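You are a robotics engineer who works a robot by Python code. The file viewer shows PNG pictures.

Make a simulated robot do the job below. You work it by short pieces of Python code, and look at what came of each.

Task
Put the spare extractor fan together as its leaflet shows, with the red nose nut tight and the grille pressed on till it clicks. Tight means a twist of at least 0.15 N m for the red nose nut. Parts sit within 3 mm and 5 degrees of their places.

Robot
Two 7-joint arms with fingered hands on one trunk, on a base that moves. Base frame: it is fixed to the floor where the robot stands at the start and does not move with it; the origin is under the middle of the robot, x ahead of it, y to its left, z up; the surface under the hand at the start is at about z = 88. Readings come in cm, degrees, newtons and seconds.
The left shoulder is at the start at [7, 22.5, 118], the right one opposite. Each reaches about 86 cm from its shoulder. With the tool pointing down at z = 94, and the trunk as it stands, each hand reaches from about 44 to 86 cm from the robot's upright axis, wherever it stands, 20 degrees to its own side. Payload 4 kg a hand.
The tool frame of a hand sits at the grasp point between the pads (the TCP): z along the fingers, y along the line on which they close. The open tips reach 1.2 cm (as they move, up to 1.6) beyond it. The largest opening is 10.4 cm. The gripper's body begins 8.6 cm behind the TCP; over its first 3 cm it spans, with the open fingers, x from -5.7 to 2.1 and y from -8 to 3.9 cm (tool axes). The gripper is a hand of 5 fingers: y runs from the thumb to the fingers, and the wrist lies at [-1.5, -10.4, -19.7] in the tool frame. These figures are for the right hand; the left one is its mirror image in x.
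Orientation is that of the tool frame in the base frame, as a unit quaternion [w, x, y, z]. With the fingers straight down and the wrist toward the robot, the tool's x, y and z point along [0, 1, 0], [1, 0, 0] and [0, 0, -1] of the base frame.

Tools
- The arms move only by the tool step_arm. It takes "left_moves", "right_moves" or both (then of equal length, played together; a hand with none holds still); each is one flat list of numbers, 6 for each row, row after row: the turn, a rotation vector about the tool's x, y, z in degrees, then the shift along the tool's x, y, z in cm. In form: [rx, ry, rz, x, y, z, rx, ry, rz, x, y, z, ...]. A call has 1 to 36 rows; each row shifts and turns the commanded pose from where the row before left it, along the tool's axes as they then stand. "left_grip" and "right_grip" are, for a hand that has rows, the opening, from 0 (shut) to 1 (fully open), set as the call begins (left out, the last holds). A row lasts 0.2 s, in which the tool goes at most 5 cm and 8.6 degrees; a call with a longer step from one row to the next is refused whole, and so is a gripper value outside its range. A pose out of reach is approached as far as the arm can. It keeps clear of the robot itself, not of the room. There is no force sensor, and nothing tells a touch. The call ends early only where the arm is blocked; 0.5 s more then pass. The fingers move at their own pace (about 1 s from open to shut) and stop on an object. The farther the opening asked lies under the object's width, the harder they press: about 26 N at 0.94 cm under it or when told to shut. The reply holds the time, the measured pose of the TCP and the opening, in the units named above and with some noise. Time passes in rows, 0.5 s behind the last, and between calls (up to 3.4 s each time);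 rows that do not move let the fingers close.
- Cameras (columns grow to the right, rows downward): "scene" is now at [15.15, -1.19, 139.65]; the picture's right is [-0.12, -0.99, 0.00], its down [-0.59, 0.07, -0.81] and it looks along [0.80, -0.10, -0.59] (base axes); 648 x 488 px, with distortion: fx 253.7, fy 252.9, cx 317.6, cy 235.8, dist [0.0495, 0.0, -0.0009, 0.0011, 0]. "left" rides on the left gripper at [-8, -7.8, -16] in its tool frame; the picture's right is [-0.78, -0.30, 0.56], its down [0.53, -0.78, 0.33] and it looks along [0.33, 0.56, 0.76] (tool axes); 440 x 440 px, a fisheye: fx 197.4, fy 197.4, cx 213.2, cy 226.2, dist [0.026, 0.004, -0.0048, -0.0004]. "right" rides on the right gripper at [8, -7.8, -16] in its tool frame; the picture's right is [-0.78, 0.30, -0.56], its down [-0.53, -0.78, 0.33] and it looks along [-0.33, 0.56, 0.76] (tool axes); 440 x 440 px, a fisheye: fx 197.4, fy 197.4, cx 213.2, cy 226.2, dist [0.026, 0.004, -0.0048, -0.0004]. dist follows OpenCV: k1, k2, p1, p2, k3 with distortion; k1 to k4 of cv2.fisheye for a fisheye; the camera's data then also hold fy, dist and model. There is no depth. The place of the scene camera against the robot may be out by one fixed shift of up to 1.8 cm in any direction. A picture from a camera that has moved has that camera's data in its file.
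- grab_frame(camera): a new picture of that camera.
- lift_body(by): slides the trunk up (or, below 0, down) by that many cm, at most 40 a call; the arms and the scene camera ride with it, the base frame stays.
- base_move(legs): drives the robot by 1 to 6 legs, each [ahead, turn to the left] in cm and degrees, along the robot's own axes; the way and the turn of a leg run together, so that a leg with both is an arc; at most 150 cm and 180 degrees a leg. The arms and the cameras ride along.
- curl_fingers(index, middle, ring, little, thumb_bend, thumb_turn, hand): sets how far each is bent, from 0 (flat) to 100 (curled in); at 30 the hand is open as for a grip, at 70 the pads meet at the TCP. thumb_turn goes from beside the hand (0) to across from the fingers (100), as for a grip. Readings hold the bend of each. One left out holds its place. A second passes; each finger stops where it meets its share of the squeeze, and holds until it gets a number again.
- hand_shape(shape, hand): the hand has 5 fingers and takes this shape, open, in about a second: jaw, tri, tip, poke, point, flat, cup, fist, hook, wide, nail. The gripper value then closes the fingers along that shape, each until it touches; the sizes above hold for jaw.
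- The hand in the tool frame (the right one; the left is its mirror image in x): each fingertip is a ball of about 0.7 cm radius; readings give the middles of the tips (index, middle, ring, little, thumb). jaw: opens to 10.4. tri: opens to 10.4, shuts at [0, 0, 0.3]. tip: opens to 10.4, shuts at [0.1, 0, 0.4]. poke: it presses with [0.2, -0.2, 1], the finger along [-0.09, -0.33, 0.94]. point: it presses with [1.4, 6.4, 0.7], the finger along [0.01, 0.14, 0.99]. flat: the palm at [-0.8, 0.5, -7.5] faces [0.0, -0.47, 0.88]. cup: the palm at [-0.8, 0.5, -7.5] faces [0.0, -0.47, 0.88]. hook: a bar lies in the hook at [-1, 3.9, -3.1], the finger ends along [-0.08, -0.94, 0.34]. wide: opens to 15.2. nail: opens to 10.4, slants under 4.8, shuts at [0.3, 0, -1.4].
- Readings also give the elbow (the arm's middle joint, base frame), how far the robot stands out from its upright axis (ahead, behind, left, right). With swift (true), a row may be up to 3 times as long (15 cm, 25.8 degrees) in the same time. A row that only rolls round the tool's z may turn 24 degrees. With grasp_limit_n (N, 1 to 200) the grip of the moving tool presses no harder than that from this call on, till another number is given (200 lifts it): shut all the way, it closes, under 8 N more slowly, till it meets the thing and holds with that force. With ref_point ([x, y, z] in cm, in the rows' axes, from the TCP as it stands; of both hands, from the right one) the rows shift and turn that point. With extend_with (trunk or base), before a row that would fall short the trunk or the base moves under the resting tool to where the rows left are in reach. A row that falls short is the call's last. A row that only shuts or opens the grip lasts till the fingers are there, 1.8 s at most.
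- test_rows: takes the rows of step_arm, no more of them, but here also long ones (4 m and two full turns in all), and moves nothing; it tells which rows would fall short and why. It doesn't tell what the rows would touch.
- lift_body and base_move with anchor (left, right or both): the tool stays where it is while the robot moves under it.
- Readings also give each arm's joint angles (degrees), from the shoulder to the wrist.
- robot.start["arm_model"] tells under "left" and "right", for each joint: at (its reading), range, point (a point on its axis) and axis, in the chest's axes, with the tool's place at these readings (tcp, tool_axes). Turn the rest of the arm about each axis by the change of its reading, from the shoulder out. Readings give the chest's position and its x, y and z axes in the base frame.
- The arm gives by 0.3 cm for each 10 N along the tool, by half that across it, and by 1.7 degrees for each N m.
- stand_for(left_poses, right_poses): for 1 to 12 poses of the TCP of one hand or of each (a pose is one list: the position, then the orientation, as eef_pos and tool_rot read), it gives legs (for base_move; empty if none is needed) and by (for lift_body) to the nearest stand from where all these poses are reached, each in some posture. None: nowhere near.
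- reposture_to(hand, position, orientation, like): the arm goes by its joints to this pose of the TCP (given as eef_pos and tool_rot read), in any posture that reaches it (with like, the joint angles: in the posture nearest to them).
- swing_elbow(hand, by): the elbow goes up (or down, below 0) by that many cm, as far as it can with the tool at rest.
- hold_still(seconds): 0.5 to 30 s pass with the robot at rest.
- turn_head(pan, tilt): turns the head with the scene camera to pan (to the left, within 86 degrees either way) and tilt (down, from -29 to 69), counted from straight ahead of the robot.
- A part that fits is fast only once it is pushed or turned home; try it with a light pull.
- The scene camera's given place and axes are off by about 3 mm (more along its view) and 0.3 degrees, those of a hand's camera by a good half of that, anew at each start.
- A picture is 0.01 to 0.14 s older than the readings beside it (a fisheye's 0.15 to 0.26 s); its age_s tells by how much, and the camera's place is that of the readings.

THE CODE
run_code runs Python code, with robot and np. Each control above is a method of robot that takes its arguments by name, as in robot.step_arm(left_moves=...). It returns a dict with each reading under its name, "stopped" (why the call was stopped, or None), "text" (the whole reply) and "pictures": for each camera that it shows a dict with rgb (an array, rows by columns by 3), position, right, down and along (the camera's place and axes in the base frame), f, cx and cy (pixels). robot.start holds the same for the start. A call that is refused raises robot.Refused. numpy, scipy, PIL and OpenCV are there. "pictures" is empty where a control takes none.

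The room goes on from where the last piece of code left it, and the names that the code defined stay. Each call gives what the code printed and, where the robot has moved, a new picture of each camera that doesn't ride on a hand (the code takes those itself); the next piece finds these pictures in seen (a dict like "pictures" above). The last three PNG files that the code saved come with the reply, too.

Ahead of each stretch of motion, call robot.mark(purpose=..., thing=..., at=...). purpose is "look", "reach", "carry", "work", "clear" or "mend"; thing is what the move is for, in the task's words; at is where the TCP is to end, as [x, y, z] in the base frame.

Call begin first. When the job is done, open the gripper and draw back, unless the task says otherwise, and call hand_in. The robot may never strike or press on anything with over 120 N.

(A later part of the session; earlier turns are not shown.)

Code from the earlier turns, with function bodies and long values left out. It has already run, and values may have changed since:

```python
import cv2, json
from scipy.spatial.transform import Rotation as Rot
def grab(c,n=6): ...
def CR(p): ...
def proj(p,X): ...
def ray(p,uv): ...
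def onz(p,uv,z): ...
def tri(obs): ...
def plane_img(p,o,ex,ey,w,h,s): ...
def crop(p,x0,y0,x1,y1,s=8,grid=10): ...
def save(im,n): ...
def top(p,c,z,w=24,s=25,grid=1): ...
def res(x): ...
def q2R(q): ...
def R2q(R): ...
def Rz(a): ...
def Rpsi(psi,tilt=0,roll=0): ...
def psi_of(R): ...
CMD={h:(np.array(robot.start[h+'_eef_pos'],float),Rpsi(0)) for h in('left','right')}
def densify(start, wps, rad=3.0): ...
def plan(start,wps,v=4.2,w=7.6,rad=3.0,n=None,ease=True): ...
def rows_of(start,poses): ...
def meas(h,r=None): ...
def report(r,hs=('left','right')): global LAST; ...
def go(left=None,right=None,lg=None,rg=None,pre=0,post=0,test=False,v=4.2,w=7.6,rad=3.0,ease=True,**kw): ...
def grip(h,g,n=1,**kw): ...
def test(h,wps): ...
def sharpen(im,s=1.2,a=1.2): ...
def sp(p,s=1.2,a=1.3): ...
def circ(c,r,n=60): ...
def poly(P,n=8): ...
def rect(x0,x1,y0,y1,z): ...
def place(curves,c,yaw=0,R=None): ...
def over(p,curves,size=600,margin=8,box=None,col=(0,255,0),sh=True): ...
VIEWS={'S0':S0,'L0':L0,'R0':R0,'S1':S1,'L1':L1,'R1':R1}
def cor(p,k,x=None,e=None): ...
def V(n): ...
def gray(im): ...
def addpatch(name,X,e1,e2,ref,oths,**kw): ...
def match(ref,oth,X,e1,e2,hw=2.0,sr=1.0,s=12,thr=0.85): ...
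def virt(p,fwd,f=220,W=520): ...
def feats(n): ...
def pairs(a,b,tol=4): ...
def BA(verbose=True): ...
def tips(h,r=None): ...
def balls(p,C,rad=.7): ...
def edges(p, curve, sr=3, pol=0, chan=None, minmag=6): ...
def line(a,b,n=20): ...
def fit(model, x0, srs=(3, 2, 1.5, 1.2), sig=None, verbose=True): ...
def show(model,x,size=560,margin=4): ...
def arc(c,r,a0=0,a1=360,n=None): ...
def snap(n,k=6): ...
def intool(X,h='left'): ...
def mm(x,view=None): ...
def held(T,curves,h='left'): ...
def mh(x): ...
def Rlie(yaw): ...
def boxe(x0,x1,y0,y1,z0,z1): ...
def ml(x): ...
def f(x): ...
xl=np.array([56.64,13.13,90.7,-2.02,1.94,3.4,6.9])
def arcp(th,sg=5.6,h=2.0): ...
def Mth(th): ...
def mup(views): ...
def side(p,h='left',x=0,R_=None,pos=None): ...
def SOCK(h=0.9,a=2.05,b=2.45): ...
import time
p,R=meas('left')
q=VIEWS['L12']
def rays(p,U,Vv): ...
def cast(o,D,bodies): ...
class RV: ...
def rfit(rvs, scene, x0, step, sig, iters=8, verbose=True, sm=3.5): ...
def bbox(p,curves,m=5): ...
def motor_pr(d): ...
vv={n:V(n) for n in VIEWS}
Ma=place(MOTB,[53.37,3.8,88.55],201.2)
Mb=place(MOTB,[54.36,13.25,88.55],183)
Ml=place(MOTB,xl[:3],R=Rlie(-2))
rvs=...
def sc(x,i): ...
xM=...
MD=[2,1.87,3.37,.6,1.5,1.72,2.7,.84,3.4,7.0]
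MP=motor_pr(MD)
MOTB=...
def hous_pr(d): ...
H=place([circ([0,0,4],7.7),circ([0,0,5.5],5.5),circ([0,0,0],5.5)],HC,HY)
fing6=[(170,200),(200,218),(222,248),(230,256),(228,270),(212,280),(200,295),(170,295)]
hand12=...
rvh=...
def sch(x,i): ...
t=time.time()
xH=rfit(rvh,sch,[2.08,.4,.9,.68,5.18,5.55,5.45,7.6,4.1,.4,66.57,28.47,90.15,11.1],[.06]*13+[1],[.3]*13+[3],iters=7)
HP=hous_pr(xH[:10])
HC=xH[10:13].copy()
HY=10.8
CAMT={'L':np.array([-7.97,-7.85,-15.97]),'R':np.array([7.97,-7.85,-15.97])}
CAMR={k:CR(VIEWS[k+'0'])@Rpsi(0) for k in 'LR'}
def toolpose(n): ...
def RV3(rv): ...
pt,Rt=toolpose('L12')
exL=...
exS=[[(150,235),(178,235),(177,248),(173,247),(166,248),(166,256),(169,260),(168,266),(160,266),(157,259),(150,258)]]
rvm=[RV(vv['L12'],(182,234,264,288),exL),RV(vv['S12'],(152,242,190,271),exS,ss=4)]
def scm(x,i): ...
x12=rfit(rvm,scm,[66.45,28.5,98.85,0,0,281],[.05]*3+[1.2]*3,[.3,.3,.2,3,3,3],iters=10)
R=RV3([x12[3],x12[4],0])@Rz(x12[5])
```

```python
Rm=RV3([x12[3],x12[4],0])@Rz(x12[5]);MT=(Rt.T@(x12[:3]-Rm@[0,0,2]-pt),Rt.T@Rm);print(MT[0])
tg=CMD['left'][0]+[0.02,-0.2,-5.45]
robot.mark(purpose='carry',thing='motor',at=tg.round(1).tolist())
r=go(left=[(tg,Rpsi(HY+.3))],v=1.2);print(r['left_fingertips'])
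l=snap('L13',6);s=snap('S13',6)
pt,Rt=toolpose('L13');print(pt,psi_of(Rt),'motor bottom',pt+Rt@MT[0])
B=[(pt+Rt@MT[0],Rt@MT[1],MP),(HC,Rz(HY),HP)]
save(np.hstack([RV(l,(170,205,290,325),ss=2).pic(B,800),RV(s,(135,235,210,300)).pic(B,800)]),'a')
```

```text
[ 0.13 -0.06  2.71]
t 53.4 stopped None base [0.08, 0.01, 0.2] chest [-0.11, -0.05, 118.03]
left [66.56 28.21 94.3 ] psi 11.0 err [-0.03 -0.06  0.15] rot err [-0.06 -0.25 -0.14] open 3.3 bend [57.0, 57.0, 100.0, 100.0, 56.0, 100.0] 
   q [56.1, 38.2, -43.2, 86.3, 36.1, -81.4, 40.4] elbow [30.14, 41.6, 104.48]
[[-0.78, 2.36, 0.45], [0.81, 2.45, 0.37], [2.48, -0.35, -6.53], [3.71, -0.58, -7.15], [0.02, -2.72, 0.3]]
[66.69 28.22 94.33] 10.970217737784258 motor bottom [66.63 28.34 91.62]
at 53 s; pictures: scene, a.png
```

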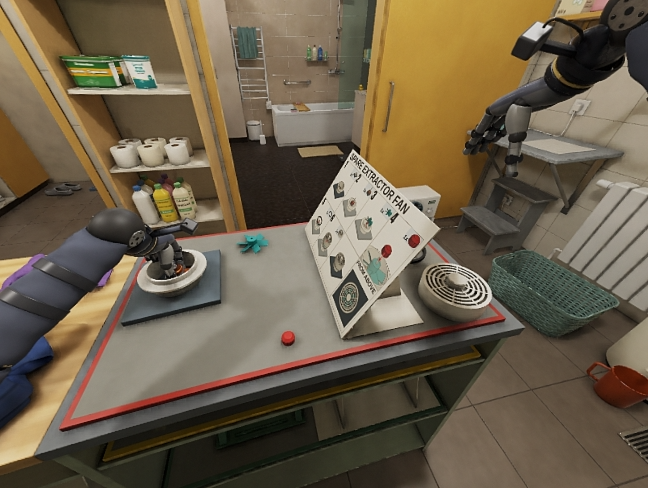

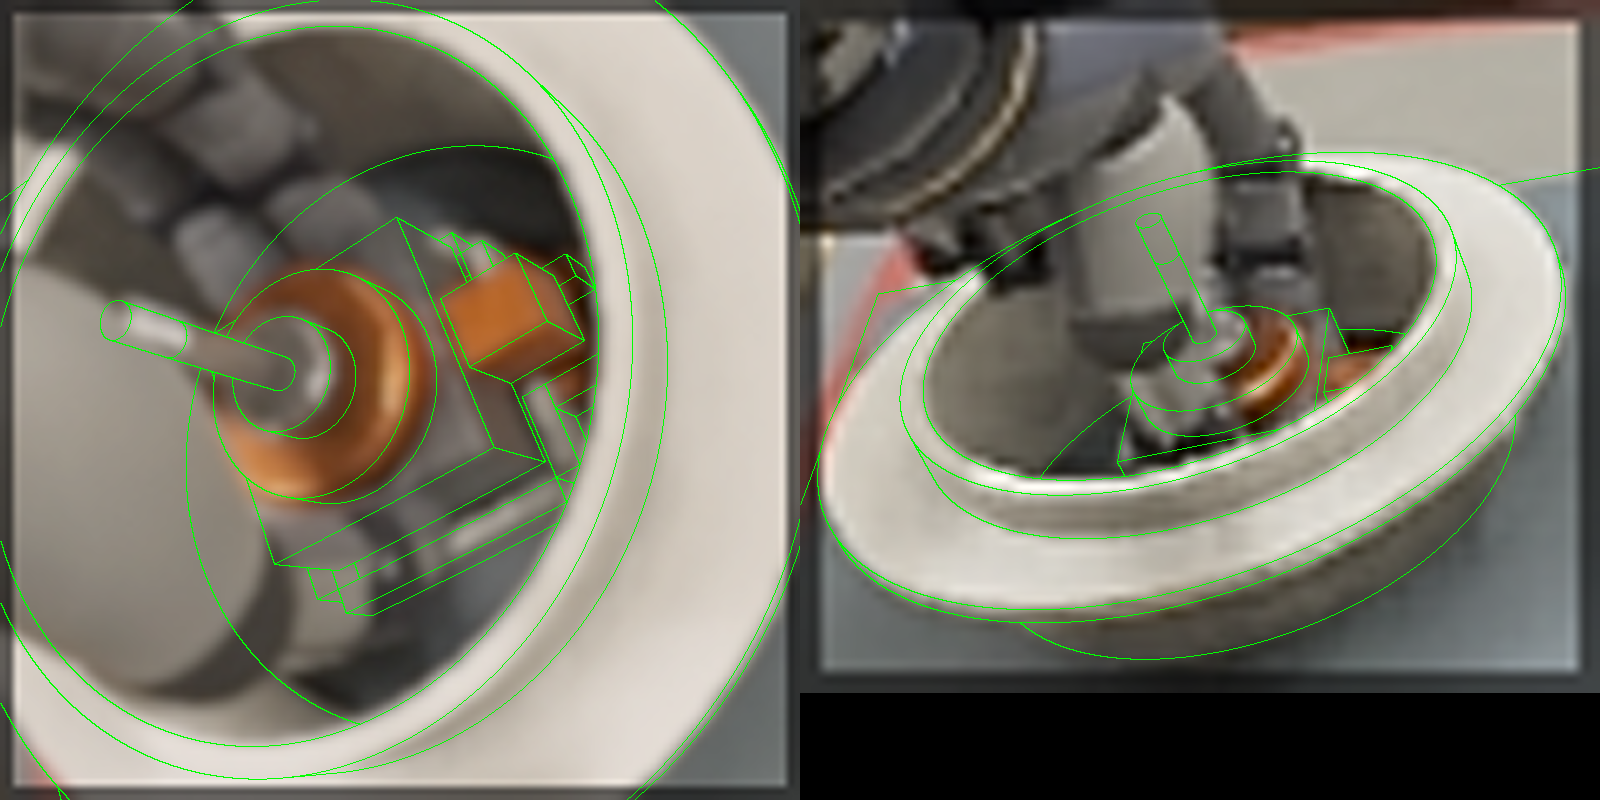

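```python
ex13=[[(165,200),(216,200),(218,225),(229,234),(229,240),(218,243),(210,246),(204,252),(196,240),(184,245),(186,252),(199,260),(203,268),(211,284),(222,280),(232,277),(238,283),(236,300),(225,312),(205,316),(165,316)]]
rv13=[RV(l,(175,192,306,332),ex13,ss=2)]
mb=pt+Rt@MT[0];Rm=Rt@MT[1]
def sc13(x,i): return [(mb+[x[0],x[1],0],Rz(x[2])@Rm,MP),(HC+x[3:6],Rz(HY),HP)]
x13=rfit(rv13,sc13,np.zeros(6),[.05,.05,1,.05,.05,.05],[.3,.3,1,.3,.3,.15],iters=8)
print('motor - socket',mb+[x13[0],x13[1],0]-HC-x13[3:6])
# same for the earlier view, to see the consistency
def sc12(x,i): return [(HC+x,Rz(HY),HP)]
print(rfit([rvh[1]],sc12,np.zeros(3),[.05]*3,[.3]*3),rfit([rvh[0]],sc12,np.zeros(3),[.05]*3,[.3]*3))
save(rv13[0].pic(sc13(x13,0),900),'a')
```

```text
it 4 res 0.0136 [0.01, -0.01, -0.45, 0.04, -0.02, -0.06] 
  sd [0.01, 0.01, 0.39, 0.0, 0.0, 0.01]
motor - socket [ 0.09 -0.11  1.24]
it 6 res 0.0139 [-0.09, 0.05, 0.19] 
  sd [0.0, 0.0, 0.01]
it 2 res 0.0144 [0.03, -0.02, -0.0] 
  sd [0.0, 0.0, 0.01]
[-0.09  0.05  0.19] [ 0.03 -0.02 -0.  ]
at 53 s; pictures: a.png
```

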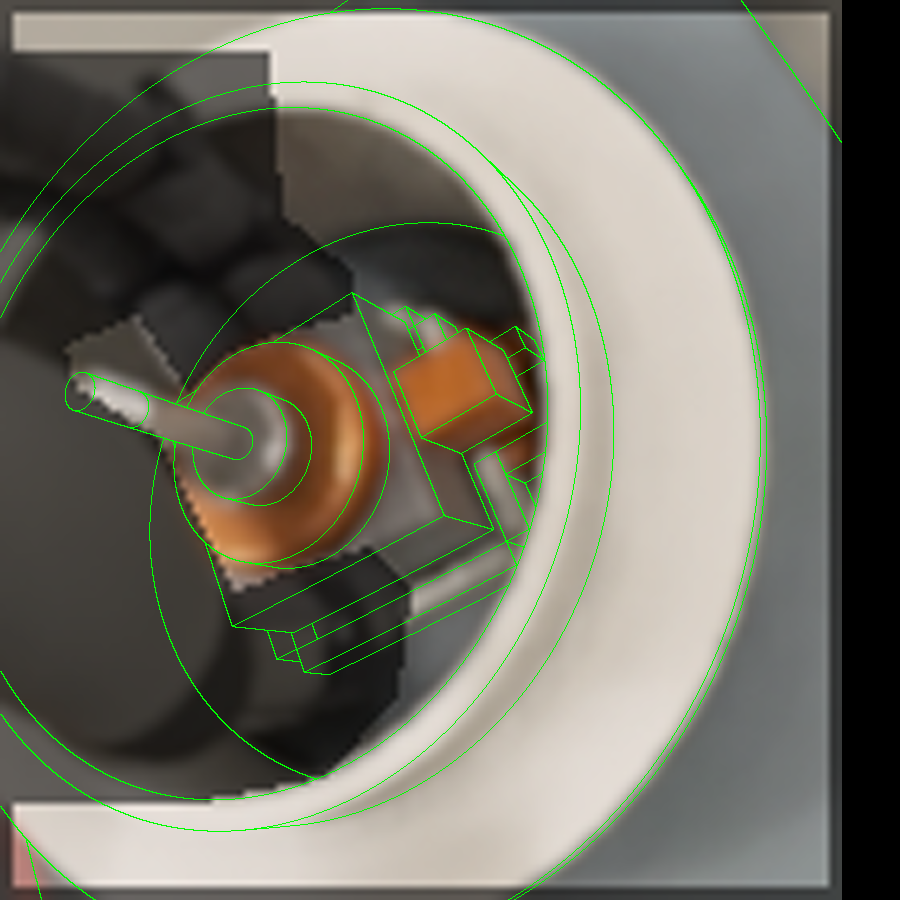

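```python
c0=CMD['left'][0].copy();Rc=Rpsi(HY+.5)
robot.mark(purpose='carry',thing='motor',at=(c0+[-.09,.11,-1.1]).round(1).tolist())
r=go(left=[(c0+[-.09,.11,-.1],Rc),(c0+[-.09,.11,-1.1],Rc)],v=0.25,rad=0);print(r['left_fingertips'])
l=snap('L14',6);s=snap('S14',6)
pt,Rt=toolpose('L14');mb=pt+Rt@MT[0];Rm=Rt@MT[1];print(pt,psi_of(Rt),'motor bottom',mb)
rv14=[RV(l,(170,188,306,335),ex13,ss=2)]
x14=rfit(rv14,sc13,np.zeros(6),[.05,.05,1,.05,.05,.05],[.3,.3,1,.3,.3,.15],iters=8)
print('motor - socket',mb+[x14[0],x14[1],0]-HC-x14[3:6])
save(np.hstack([rv14[0].pic(sc13(x14,0),800),crop(sp(l),180,220,280,320,8)]),'a')
```

```text
t 55.0 stopped None base [0.08, 0.01, 0.2] chest [-0.23, -0.26, 117.94]
left [66.64 28.23 93.99] psi 11.3 err [ 0.14 -0.15  0.94] rot err [ 0.1  -0.97 -0.02] open 3.36 bend [57.0, 57.0, 100.0, 100.0, 56.0, 100.0] 
   q [55.3, 38.3, -43.2, 86.7, 35.2, -80.7, 41.0] elbow [29.68, 41.71, 104.13]
[[-0.78, 2.36, 0.45], [0.88, 2.45, 0.39], [2.48, -0.35, -6.53], [3.71, -0.58, -7.15], [-0.01, -2.63, 0.28]]
[66.44 28.33 93.89] 11.222310286707248 motor bottom [66.4  28.46 91.17]
it 6 res 0.0126 [0.06, 0.15, -0.15, -0.1, 0.13, 0.01] 
  sd [0.01, 0.01, 0.39, 0.0, 0.0, 0.01]
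motor - socket [0.05 0.02 0.73]
at 55 s; pictures: scene, a.png
```

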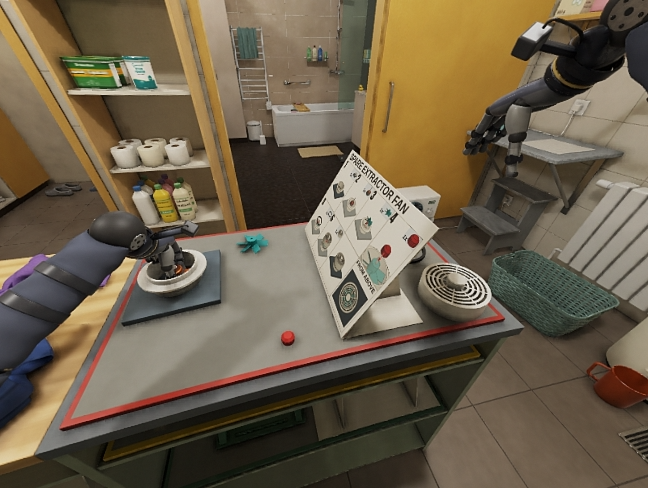

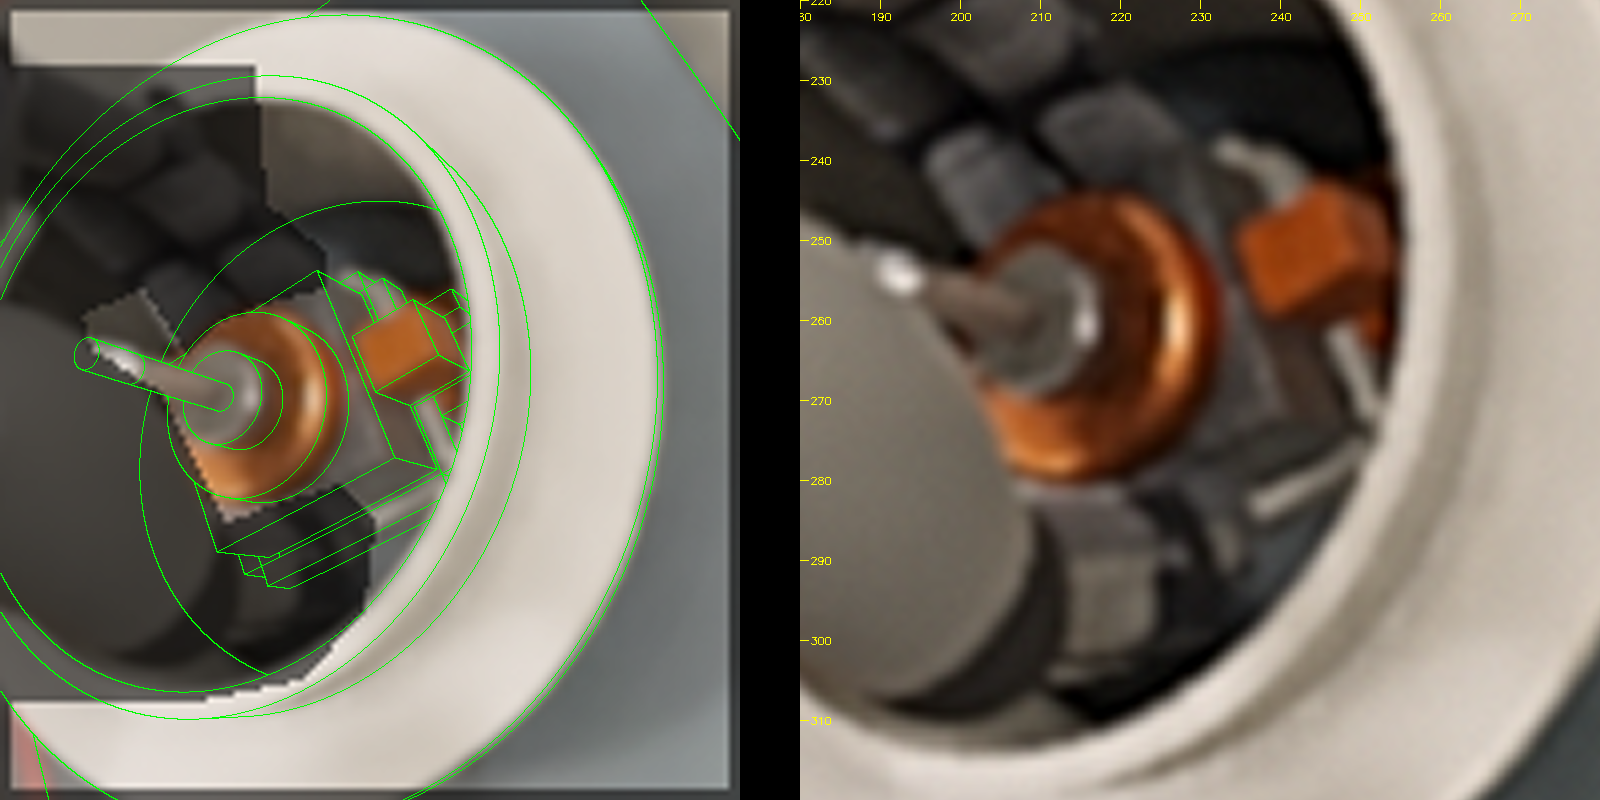

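```python
save(np.hstack([crop(V('S13'),125,225,205,295,10),crop(s,125,225,205,295,10)]),'a')
save(np.hstack([crop(sp(V('L13')),130,170,270,330,5.6),crop(sp(l),130,170,270,330,5.6)]),'b')
for n in('L12','L13','L14'):
    p_,R_=toolpose(n);print(n,p_,Rot.from_matrix(R_@Rpsi(11).T).as_rotvec(degrees=True))
def gam(im,g=.5): return (255*(im/255.)**g).astype(np.uint8)
save(np.hstack([gam(crop(V('S12'),120,205,190,270,11)),gam(crop(V('S6'),110,190,180,255,11))]),'c')
```

```text
L12 [66.56 28.54 99.71] [-0.11 -0.03 -0.07]
L13 [66.69 28.22 94.33] [-0.06 -0.39 -0.03]
L14 [66.44 28.33 93.89] [ 0.18 -1.07  0.22]
at 55 s; pictures: a.png, b.png, c.png
```

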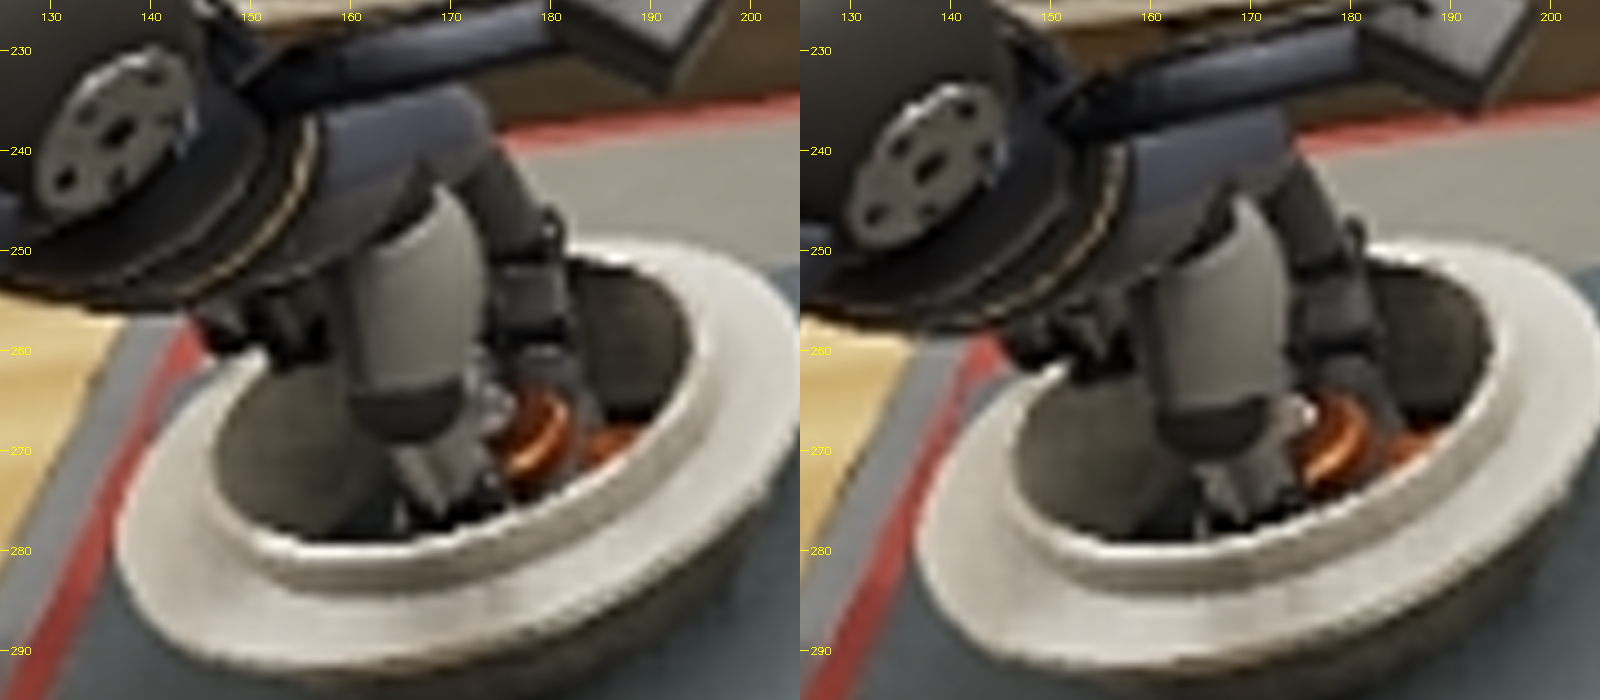

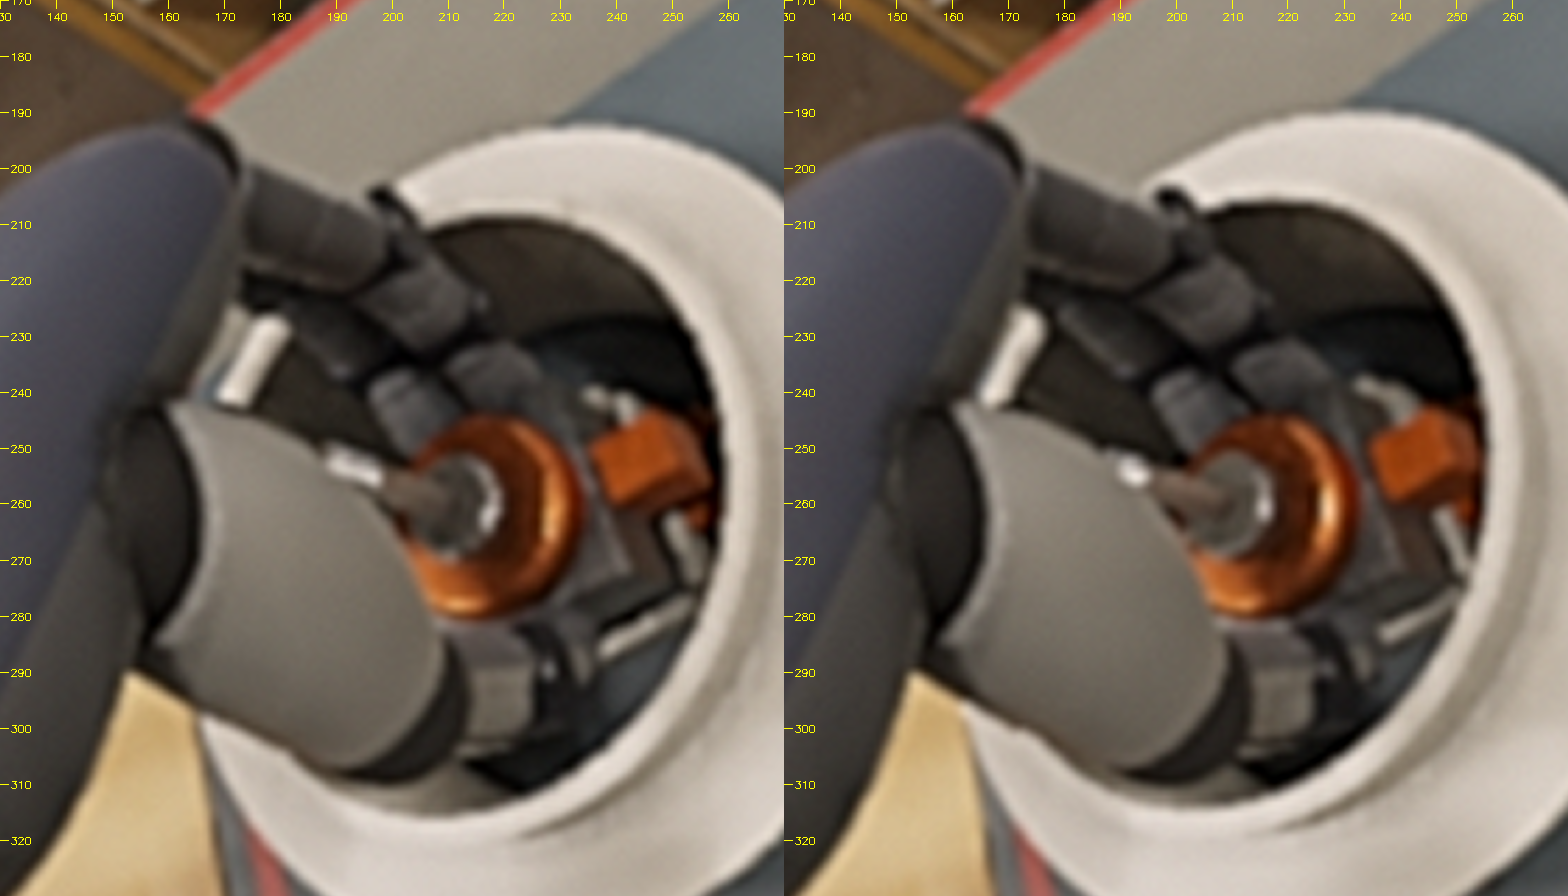

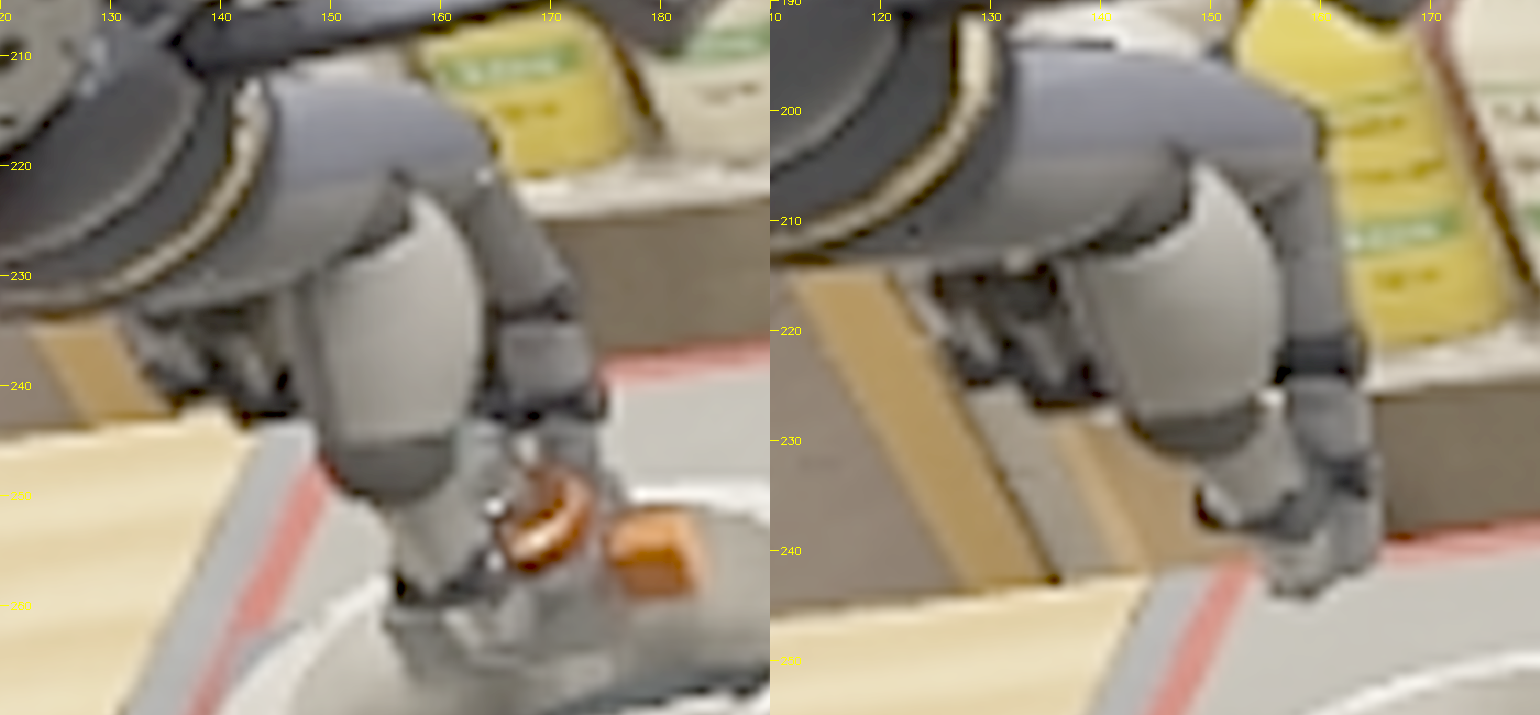

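```python
c1=CMD['left'][0].copy();b=c1+Rc@MT[0];print(c1,b)
Rb=Rpsi(HY+.5,-4)
def tcp_for(b,R,T=None): return np.array(b)-R@(MT[0] if T is None else T)
robot.mark(purpose='carry',thing='motor',at=tcp_for(b+[0,0,.25],Rb).round(1).tolist())
r=go(left=[(tcp_for(b+[0,0,.95],Rb),Rb),(tcp_for(b+[0,0,.25],Rb),Rb)],v=0.3,w=1.5,rad=0);print(r['left_fingertips'])
l=snap('L15',6);s=snap('S15',6)
pt,Rt=toolpose('L15');mb=pt+Rt@MT[0];Rm=Rt@MT[1];print(pt,psi_of(Rt),'motor bottom',mb)
rv15=[RV(l,(170,180,306,335),ex13,ss=2)]
x15=rfit(rv15,sc13,np.zeros(6),[.05,.05,1,.05,.05,.05],[.3,.3,1,.3,.3,.15],iters=8)
print('motor - socket',mb+[x15[0],x15[1],0]-HC-x15[3:6])
save(np.hstack([rv15[0].pic(sc13(x15,0),800),crop(sp(l),180,220,280,320,8)]),'a')
```

```text
[66.5  28.38 93.05] [66.42 28.5  90.34]
t 56.9 stopped None base [0.08, 0.01, 0.2] chest [0.05, 0.09, 117.99]
left [66.51 28.28 93.44] psi 11.4 err [ 0.2  -0.06  0.14] rot err [-0.05 -0.24  0.07] open 3.4 bend [56.0, 57.0, 100.0, 100.0, 56.0, 100.0] 
   q [53.0, 39.7, -43.2, 89.9, 32.3, -78.4, 43.1] elbow [28.9, 42.59, 103.28]
[[-0.92, 2.39, 0.46], [0.88, 2.45, 0.39], [2.48, -0.35, -6.53], [3.71, -0.58, -7.15], [-0.11, -2.65, 0.28]]
[66.4  28.34 93.43] 11.203287499051973 motor bottom [66.52 28.5  90.72]
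it 4 res 0.0117 [-0.0, 0.09, 1.49, -0.02, 0.01, 0.05] 
  sd [0.01, 0.01, 0.43, 0.0, 0.0, 0.01]
motor - socket [0.03 0.13 0.24]
at 57 s; pictures: scene, a.png
```

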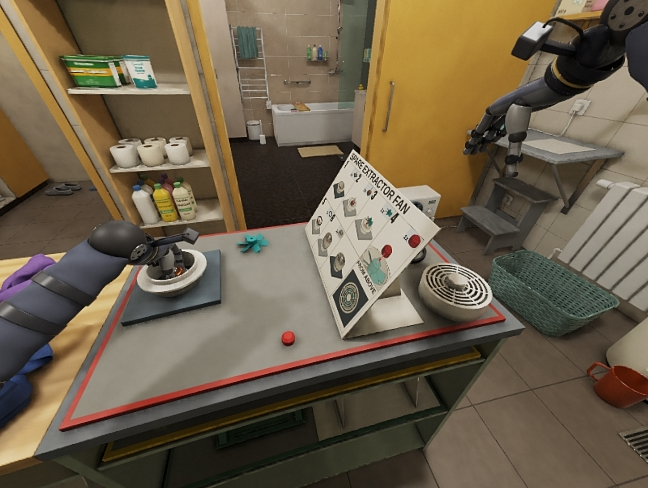

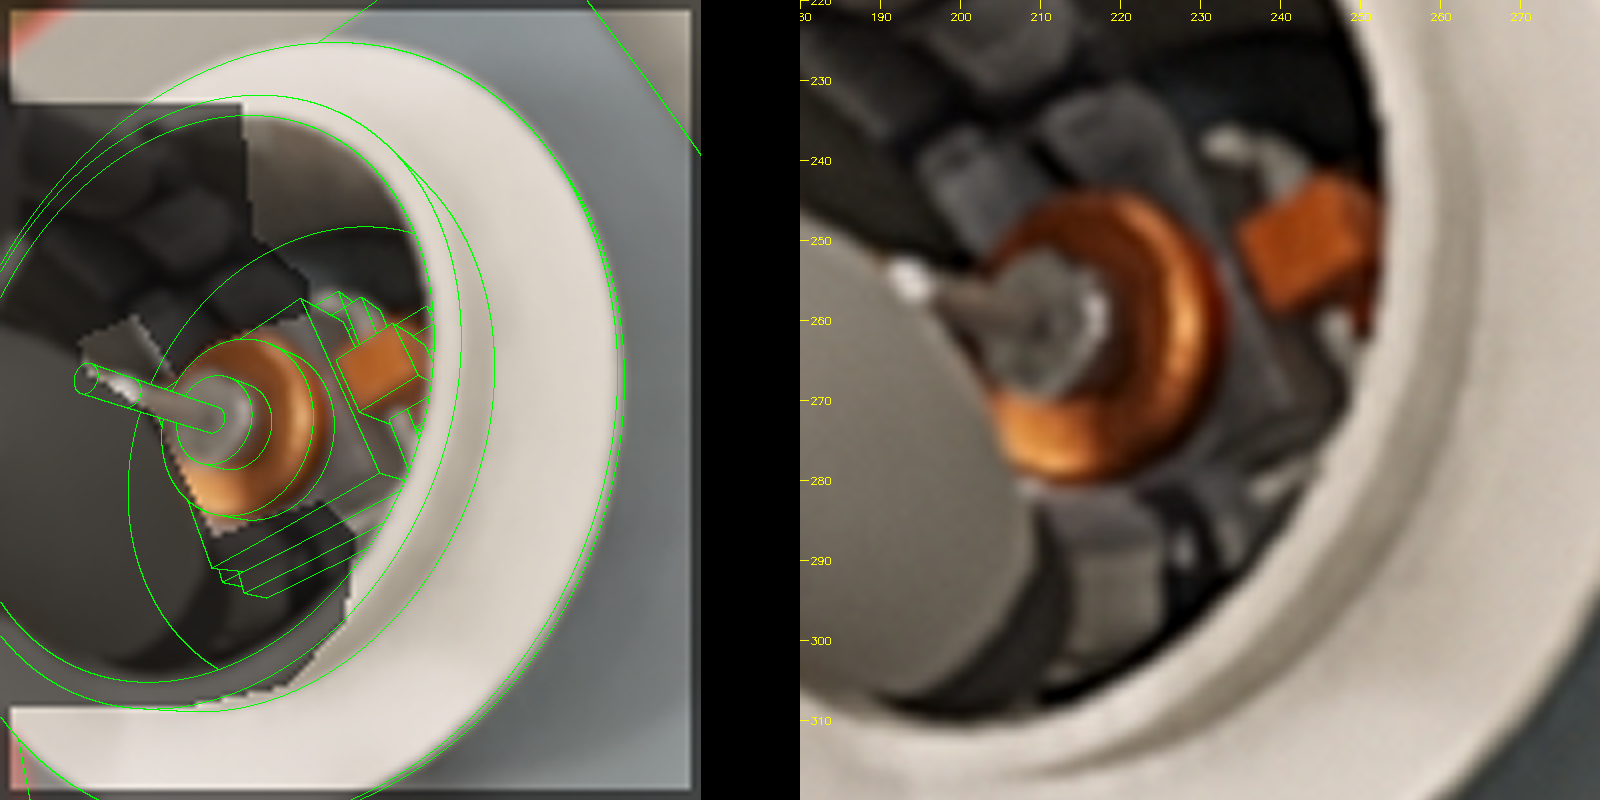

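```python
robot.mark(purpose='work',thing='motor',at=tcp_for(b+[0,0,-.6],Rb).round(1).tolist())
r=go(left=[(tcp_for(b+[0,0,-.6],Rb),Rb)],v=0.3,post=1);print(r['left_fingertips'])
l=snap('L16',6);s=snap('S16',6)
def fitm(n,sn=None,ex=ex13,box=(170,180,306,335)):
    l=V(n);rv=[RV(l,box,ex,ss=2)]
    def f(x,i): return [(HC+x[:3]+x[6:9],RV3([x[3],x[4],0])@Rz(HY-90+x[5]),MP),(HC+x[6:9],Rz(HY),HP)]
    x=rfit(rv,f,[0,0,.1,0,-1,0,0,0,0],[.05]*3+[1]*3+[.05]*3,[.06,.06,.4,3,3,2,.3,.3,.2],iters=10)
    return x,rv[0].pic(f(x,0),800)
x16,im=fitm('L16');print(toolpose('L16')[0])
save(np.hstack([im,crop(sp(l),180,220,280,320,8)]),'a')
```

```text
t 57.9 stopped None base [0.08, 0.01, 0.2] chest [-0.01, -0.14, 117.91]
left [66.37 28.26 93.11] psi 11.2 err [ 0.06 -0.08  0.66] rot err [ 0.24 -0.62 -0.08] open 3.4 bend [56.0, 57.0, 100.0, 100.0, 57.0, 100.0] 
   q [52.3, 39.7, -43.2, 90.1, 31.6, -77.6, 43.6] elbow [28.56, 42.48, 103.22]
[[-0.88, 2.48, 0.53], [0.91, 2.5, 0.42], [2.48, -0.35, -6.53], [3.71, -0.58, -7.15], [-0.11, -2.65, 0.28]]
it 9 res 0.0117 [-0.01, 0.02, 0.35, 0.07, -1.74, -2.3, -0.02, 0.01, 0.07] 
  sd [0.03, 0.03, 0.06, 0.71, 0.62, 0.62, 0.01, 0.0, 0.01]
[66.35 28.25 93.11]
at 58 s; pictures: scene, a.png
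```

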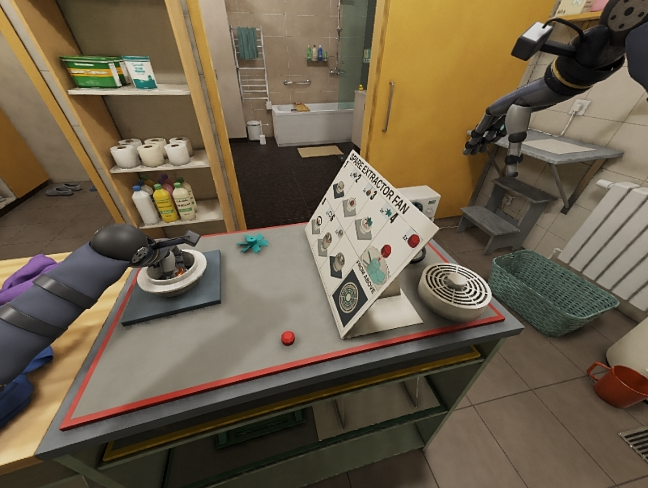

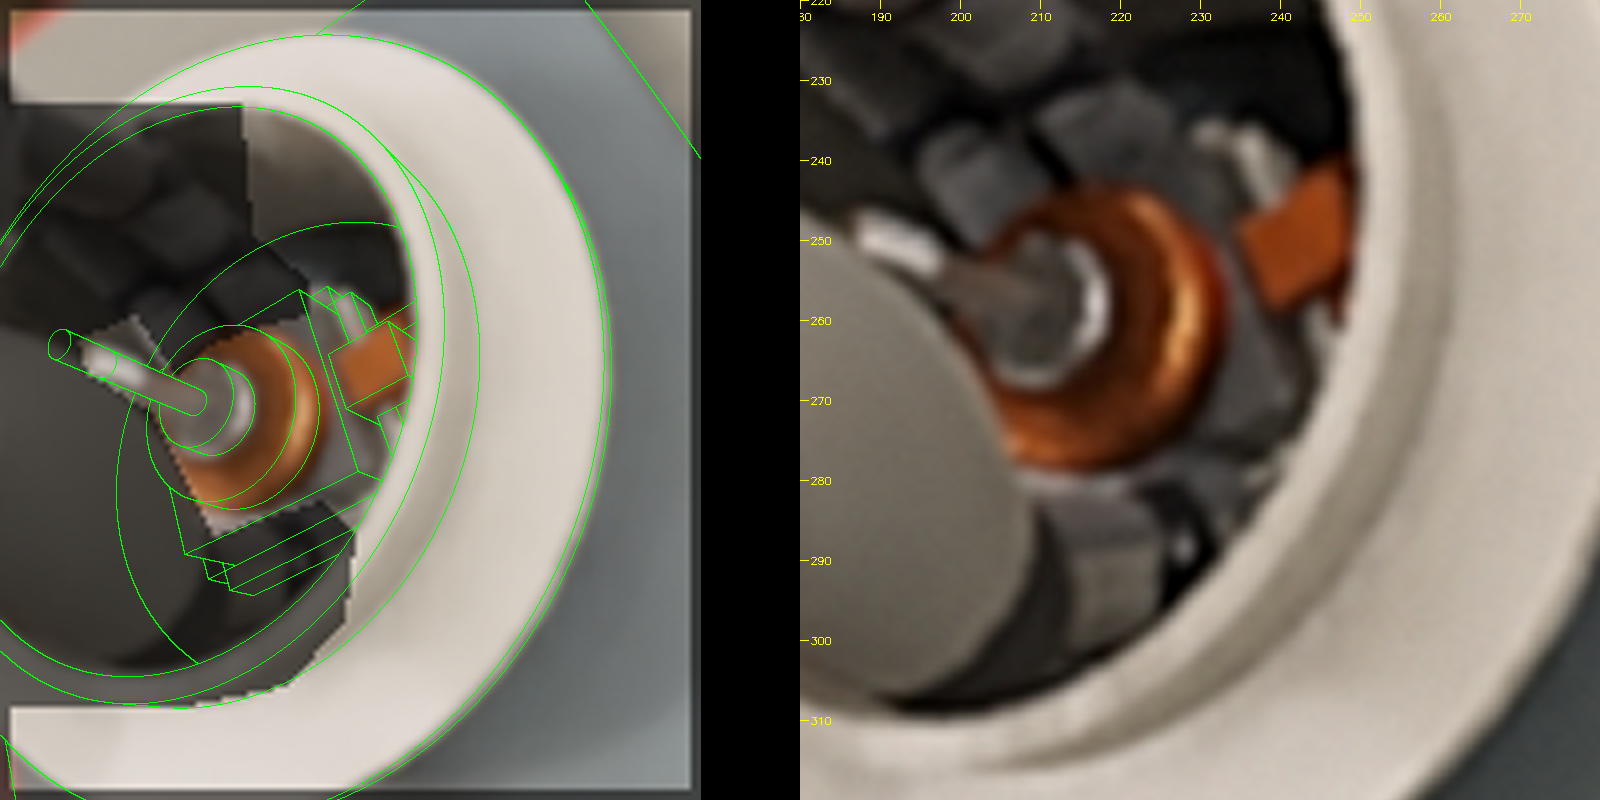

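```python
robot.mark(purpose='work',thing='motor',at=tcp_for(b+[0,0,.55],Rb).round(1).tolist())
r=go(left=[(tcp_for(b+[0,0,.55],Rb),Rb)],v=0.4);print(r['left_fingertips'])
l=snap('L17',6);s=snap('S17',6)
print(toolpose('L17')[0],CMD['left'][0])
B=[(HC,Rz(HY-90),MP),(HC,Rz(HY),HP)]
save(np.hstack([RV(V(n),(170,205,290,325),ss=2).pic(B,800) for n in('L16','L17')]),'a')
save(np.hstack([crop(sp(V(n)),180,220,280,320,8) for n in('L16','L17')]),'b')
```

```text
t 59.6 stopped None base [0.08, 0.01, 0.2] chest [0.15, -0.06, 117.97]
left [66.46 28.42 93.55] psi 11.4 err [ 0.15  0.08 -0.05] rot err [-0.01  0.17  0.07] open 3.49 bend [57.0, 57.0, 100.0, 100.0, 56.0, 100.0] 
   q [53.2, 39.6, -42.9, 90.0, 32.7, -79.0, 42.9] elbow [29.16, 42.45, 103.29]
[[-0.86, 2.44, 0.37], [0.97, 2.31, 0.43], [2.48, -0.35, -6.53], [3.71, -0.58, -7.15], [-0.02, -2.62, 0.25]]
[66.31 28.29 93.55] [66.31 28.34 93.6 ]
at 60 s; pictures: scene, a.png, b.png
```

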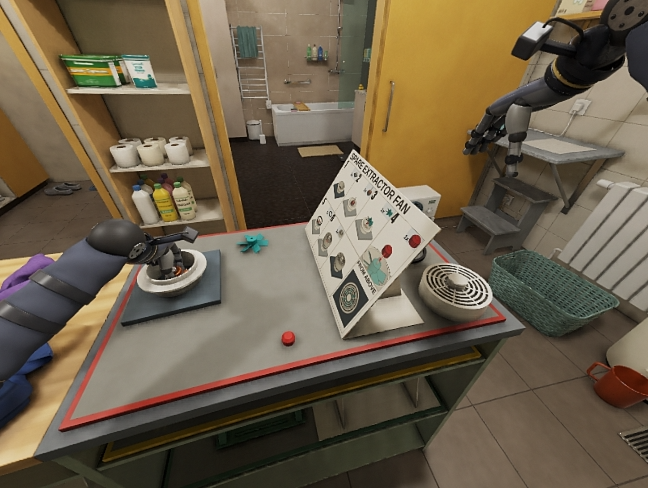

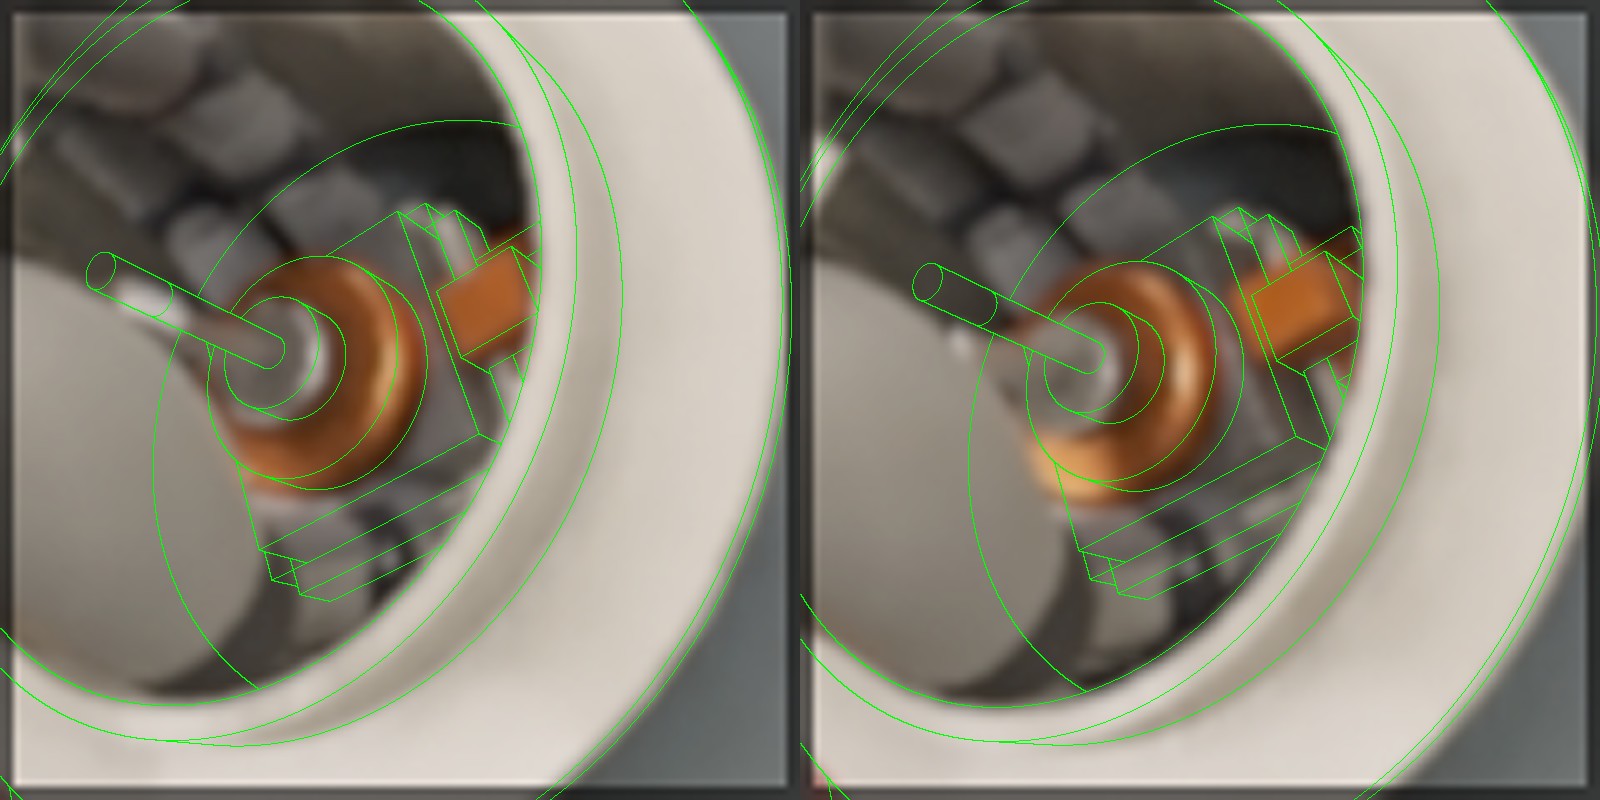

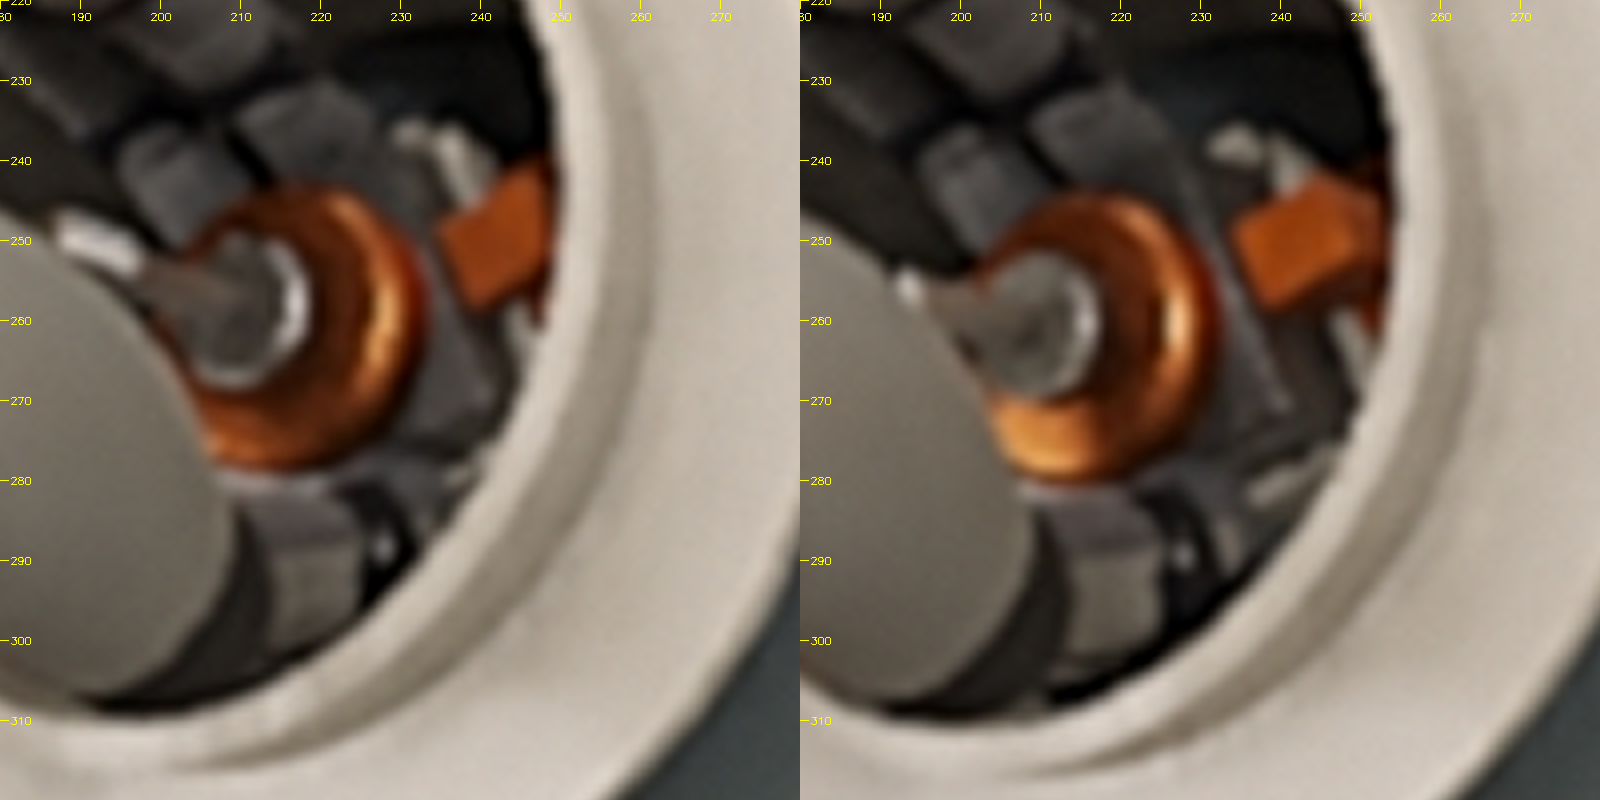

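```python
Rc=Rpsi(HY+.5);AX=np.array([66.47,28.42])
def at(z,d=(0,0)): return np.array([AX[0]+d[0],AX[1]+d[1],z])
robot.mark(purpose='work',thing='motor',at=at(93.6).round(1).tolist())
r=go(left=[(tcp_for(b+[0,0,.1],Rb),Rb)],v=0.5)
r=go(left=[(tcp_for(b+[0,0,1.0],Rb),Rb),(at(95.2),Rc)],lg=0.41,pre=2,v=0.6,w=2,rad=0);print(r['left_fingertips'])
r=grip('left',0.18,n=2);print(r['left_fingertips'])
l=snap('L18',6);s=snap('S18',6)
save(np.hstack([RV(l,(170,205,290,325),ss=2).pic(B,800),crop(sp(l),180,220,280,320,8)]),'a')
```

```text
t 60.1 stopped None base [0.08, 0.01, 0.2] chest [-0.08, 0.0, 117.93]
left [66.46 28.29 93.42] psi 11.4 err [ 0.15 -0.05  0.27] rot err [-0.06 -0.08  0.07] open 3.45 bend [56.0, 57.0, 100.0, 100.0, 56.0, 100.0] 
   q [52.9, 39.5, -43.0, 89.9, 32.2, -78.5, 43.1] elbow [28.87, 42.22, 103.47]
t 63.3 stopped None base [0.08, 0.01, 0.2] chest [-0.05, -0.03, 117.92]
left [66.54 28.27 95.3 ] psi 11.3 err [ 0.07 -0.15  0.1 ] rot err [-0.09  0.07 -0.02] open 4.35 bend [53.0, 54.0, 100.0, 100.0, 53.0, 100.0] 
   q [56.8, 38.1, -42.3, 86.5, 36.3, -83.2, 39.9] elbow [30.35, 41.69, 104.7]
[[-0.92, 2.89, 0.43], [0.9, 2.76, 0.27], [2.48, -0.35, -6.53], [3.71, -0.58, -7.15], [0.03, -3.03, 0.25]]
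t 64.5 stopped None base [0.08, 0.01, 0.2] chest [-0.04, -0.02, 117.92]
left [66.55 28.28 95.27] psi 11.3 err [ 0.08 -0.14  0.07] rot err [-0.09  0.07 -0.02] open 1.9 bend [64.0, 65.0, 96.0, 96.0, 63.0, 100.0] 
   q [56.8, 38.1, -42.3, 86.5, 36.4, -83.2, 39.9] elbow [30.43, 41.6, 104.54]
[[-0.74, 1.57, 0.29], [0.85, 1.47, 0.27], [2.5, -0.76, -5.6], [3.63, -0.85, -6.18], [0.01, -1.52, 0.15]]
at 65 s; pictures: scene, a.png
```

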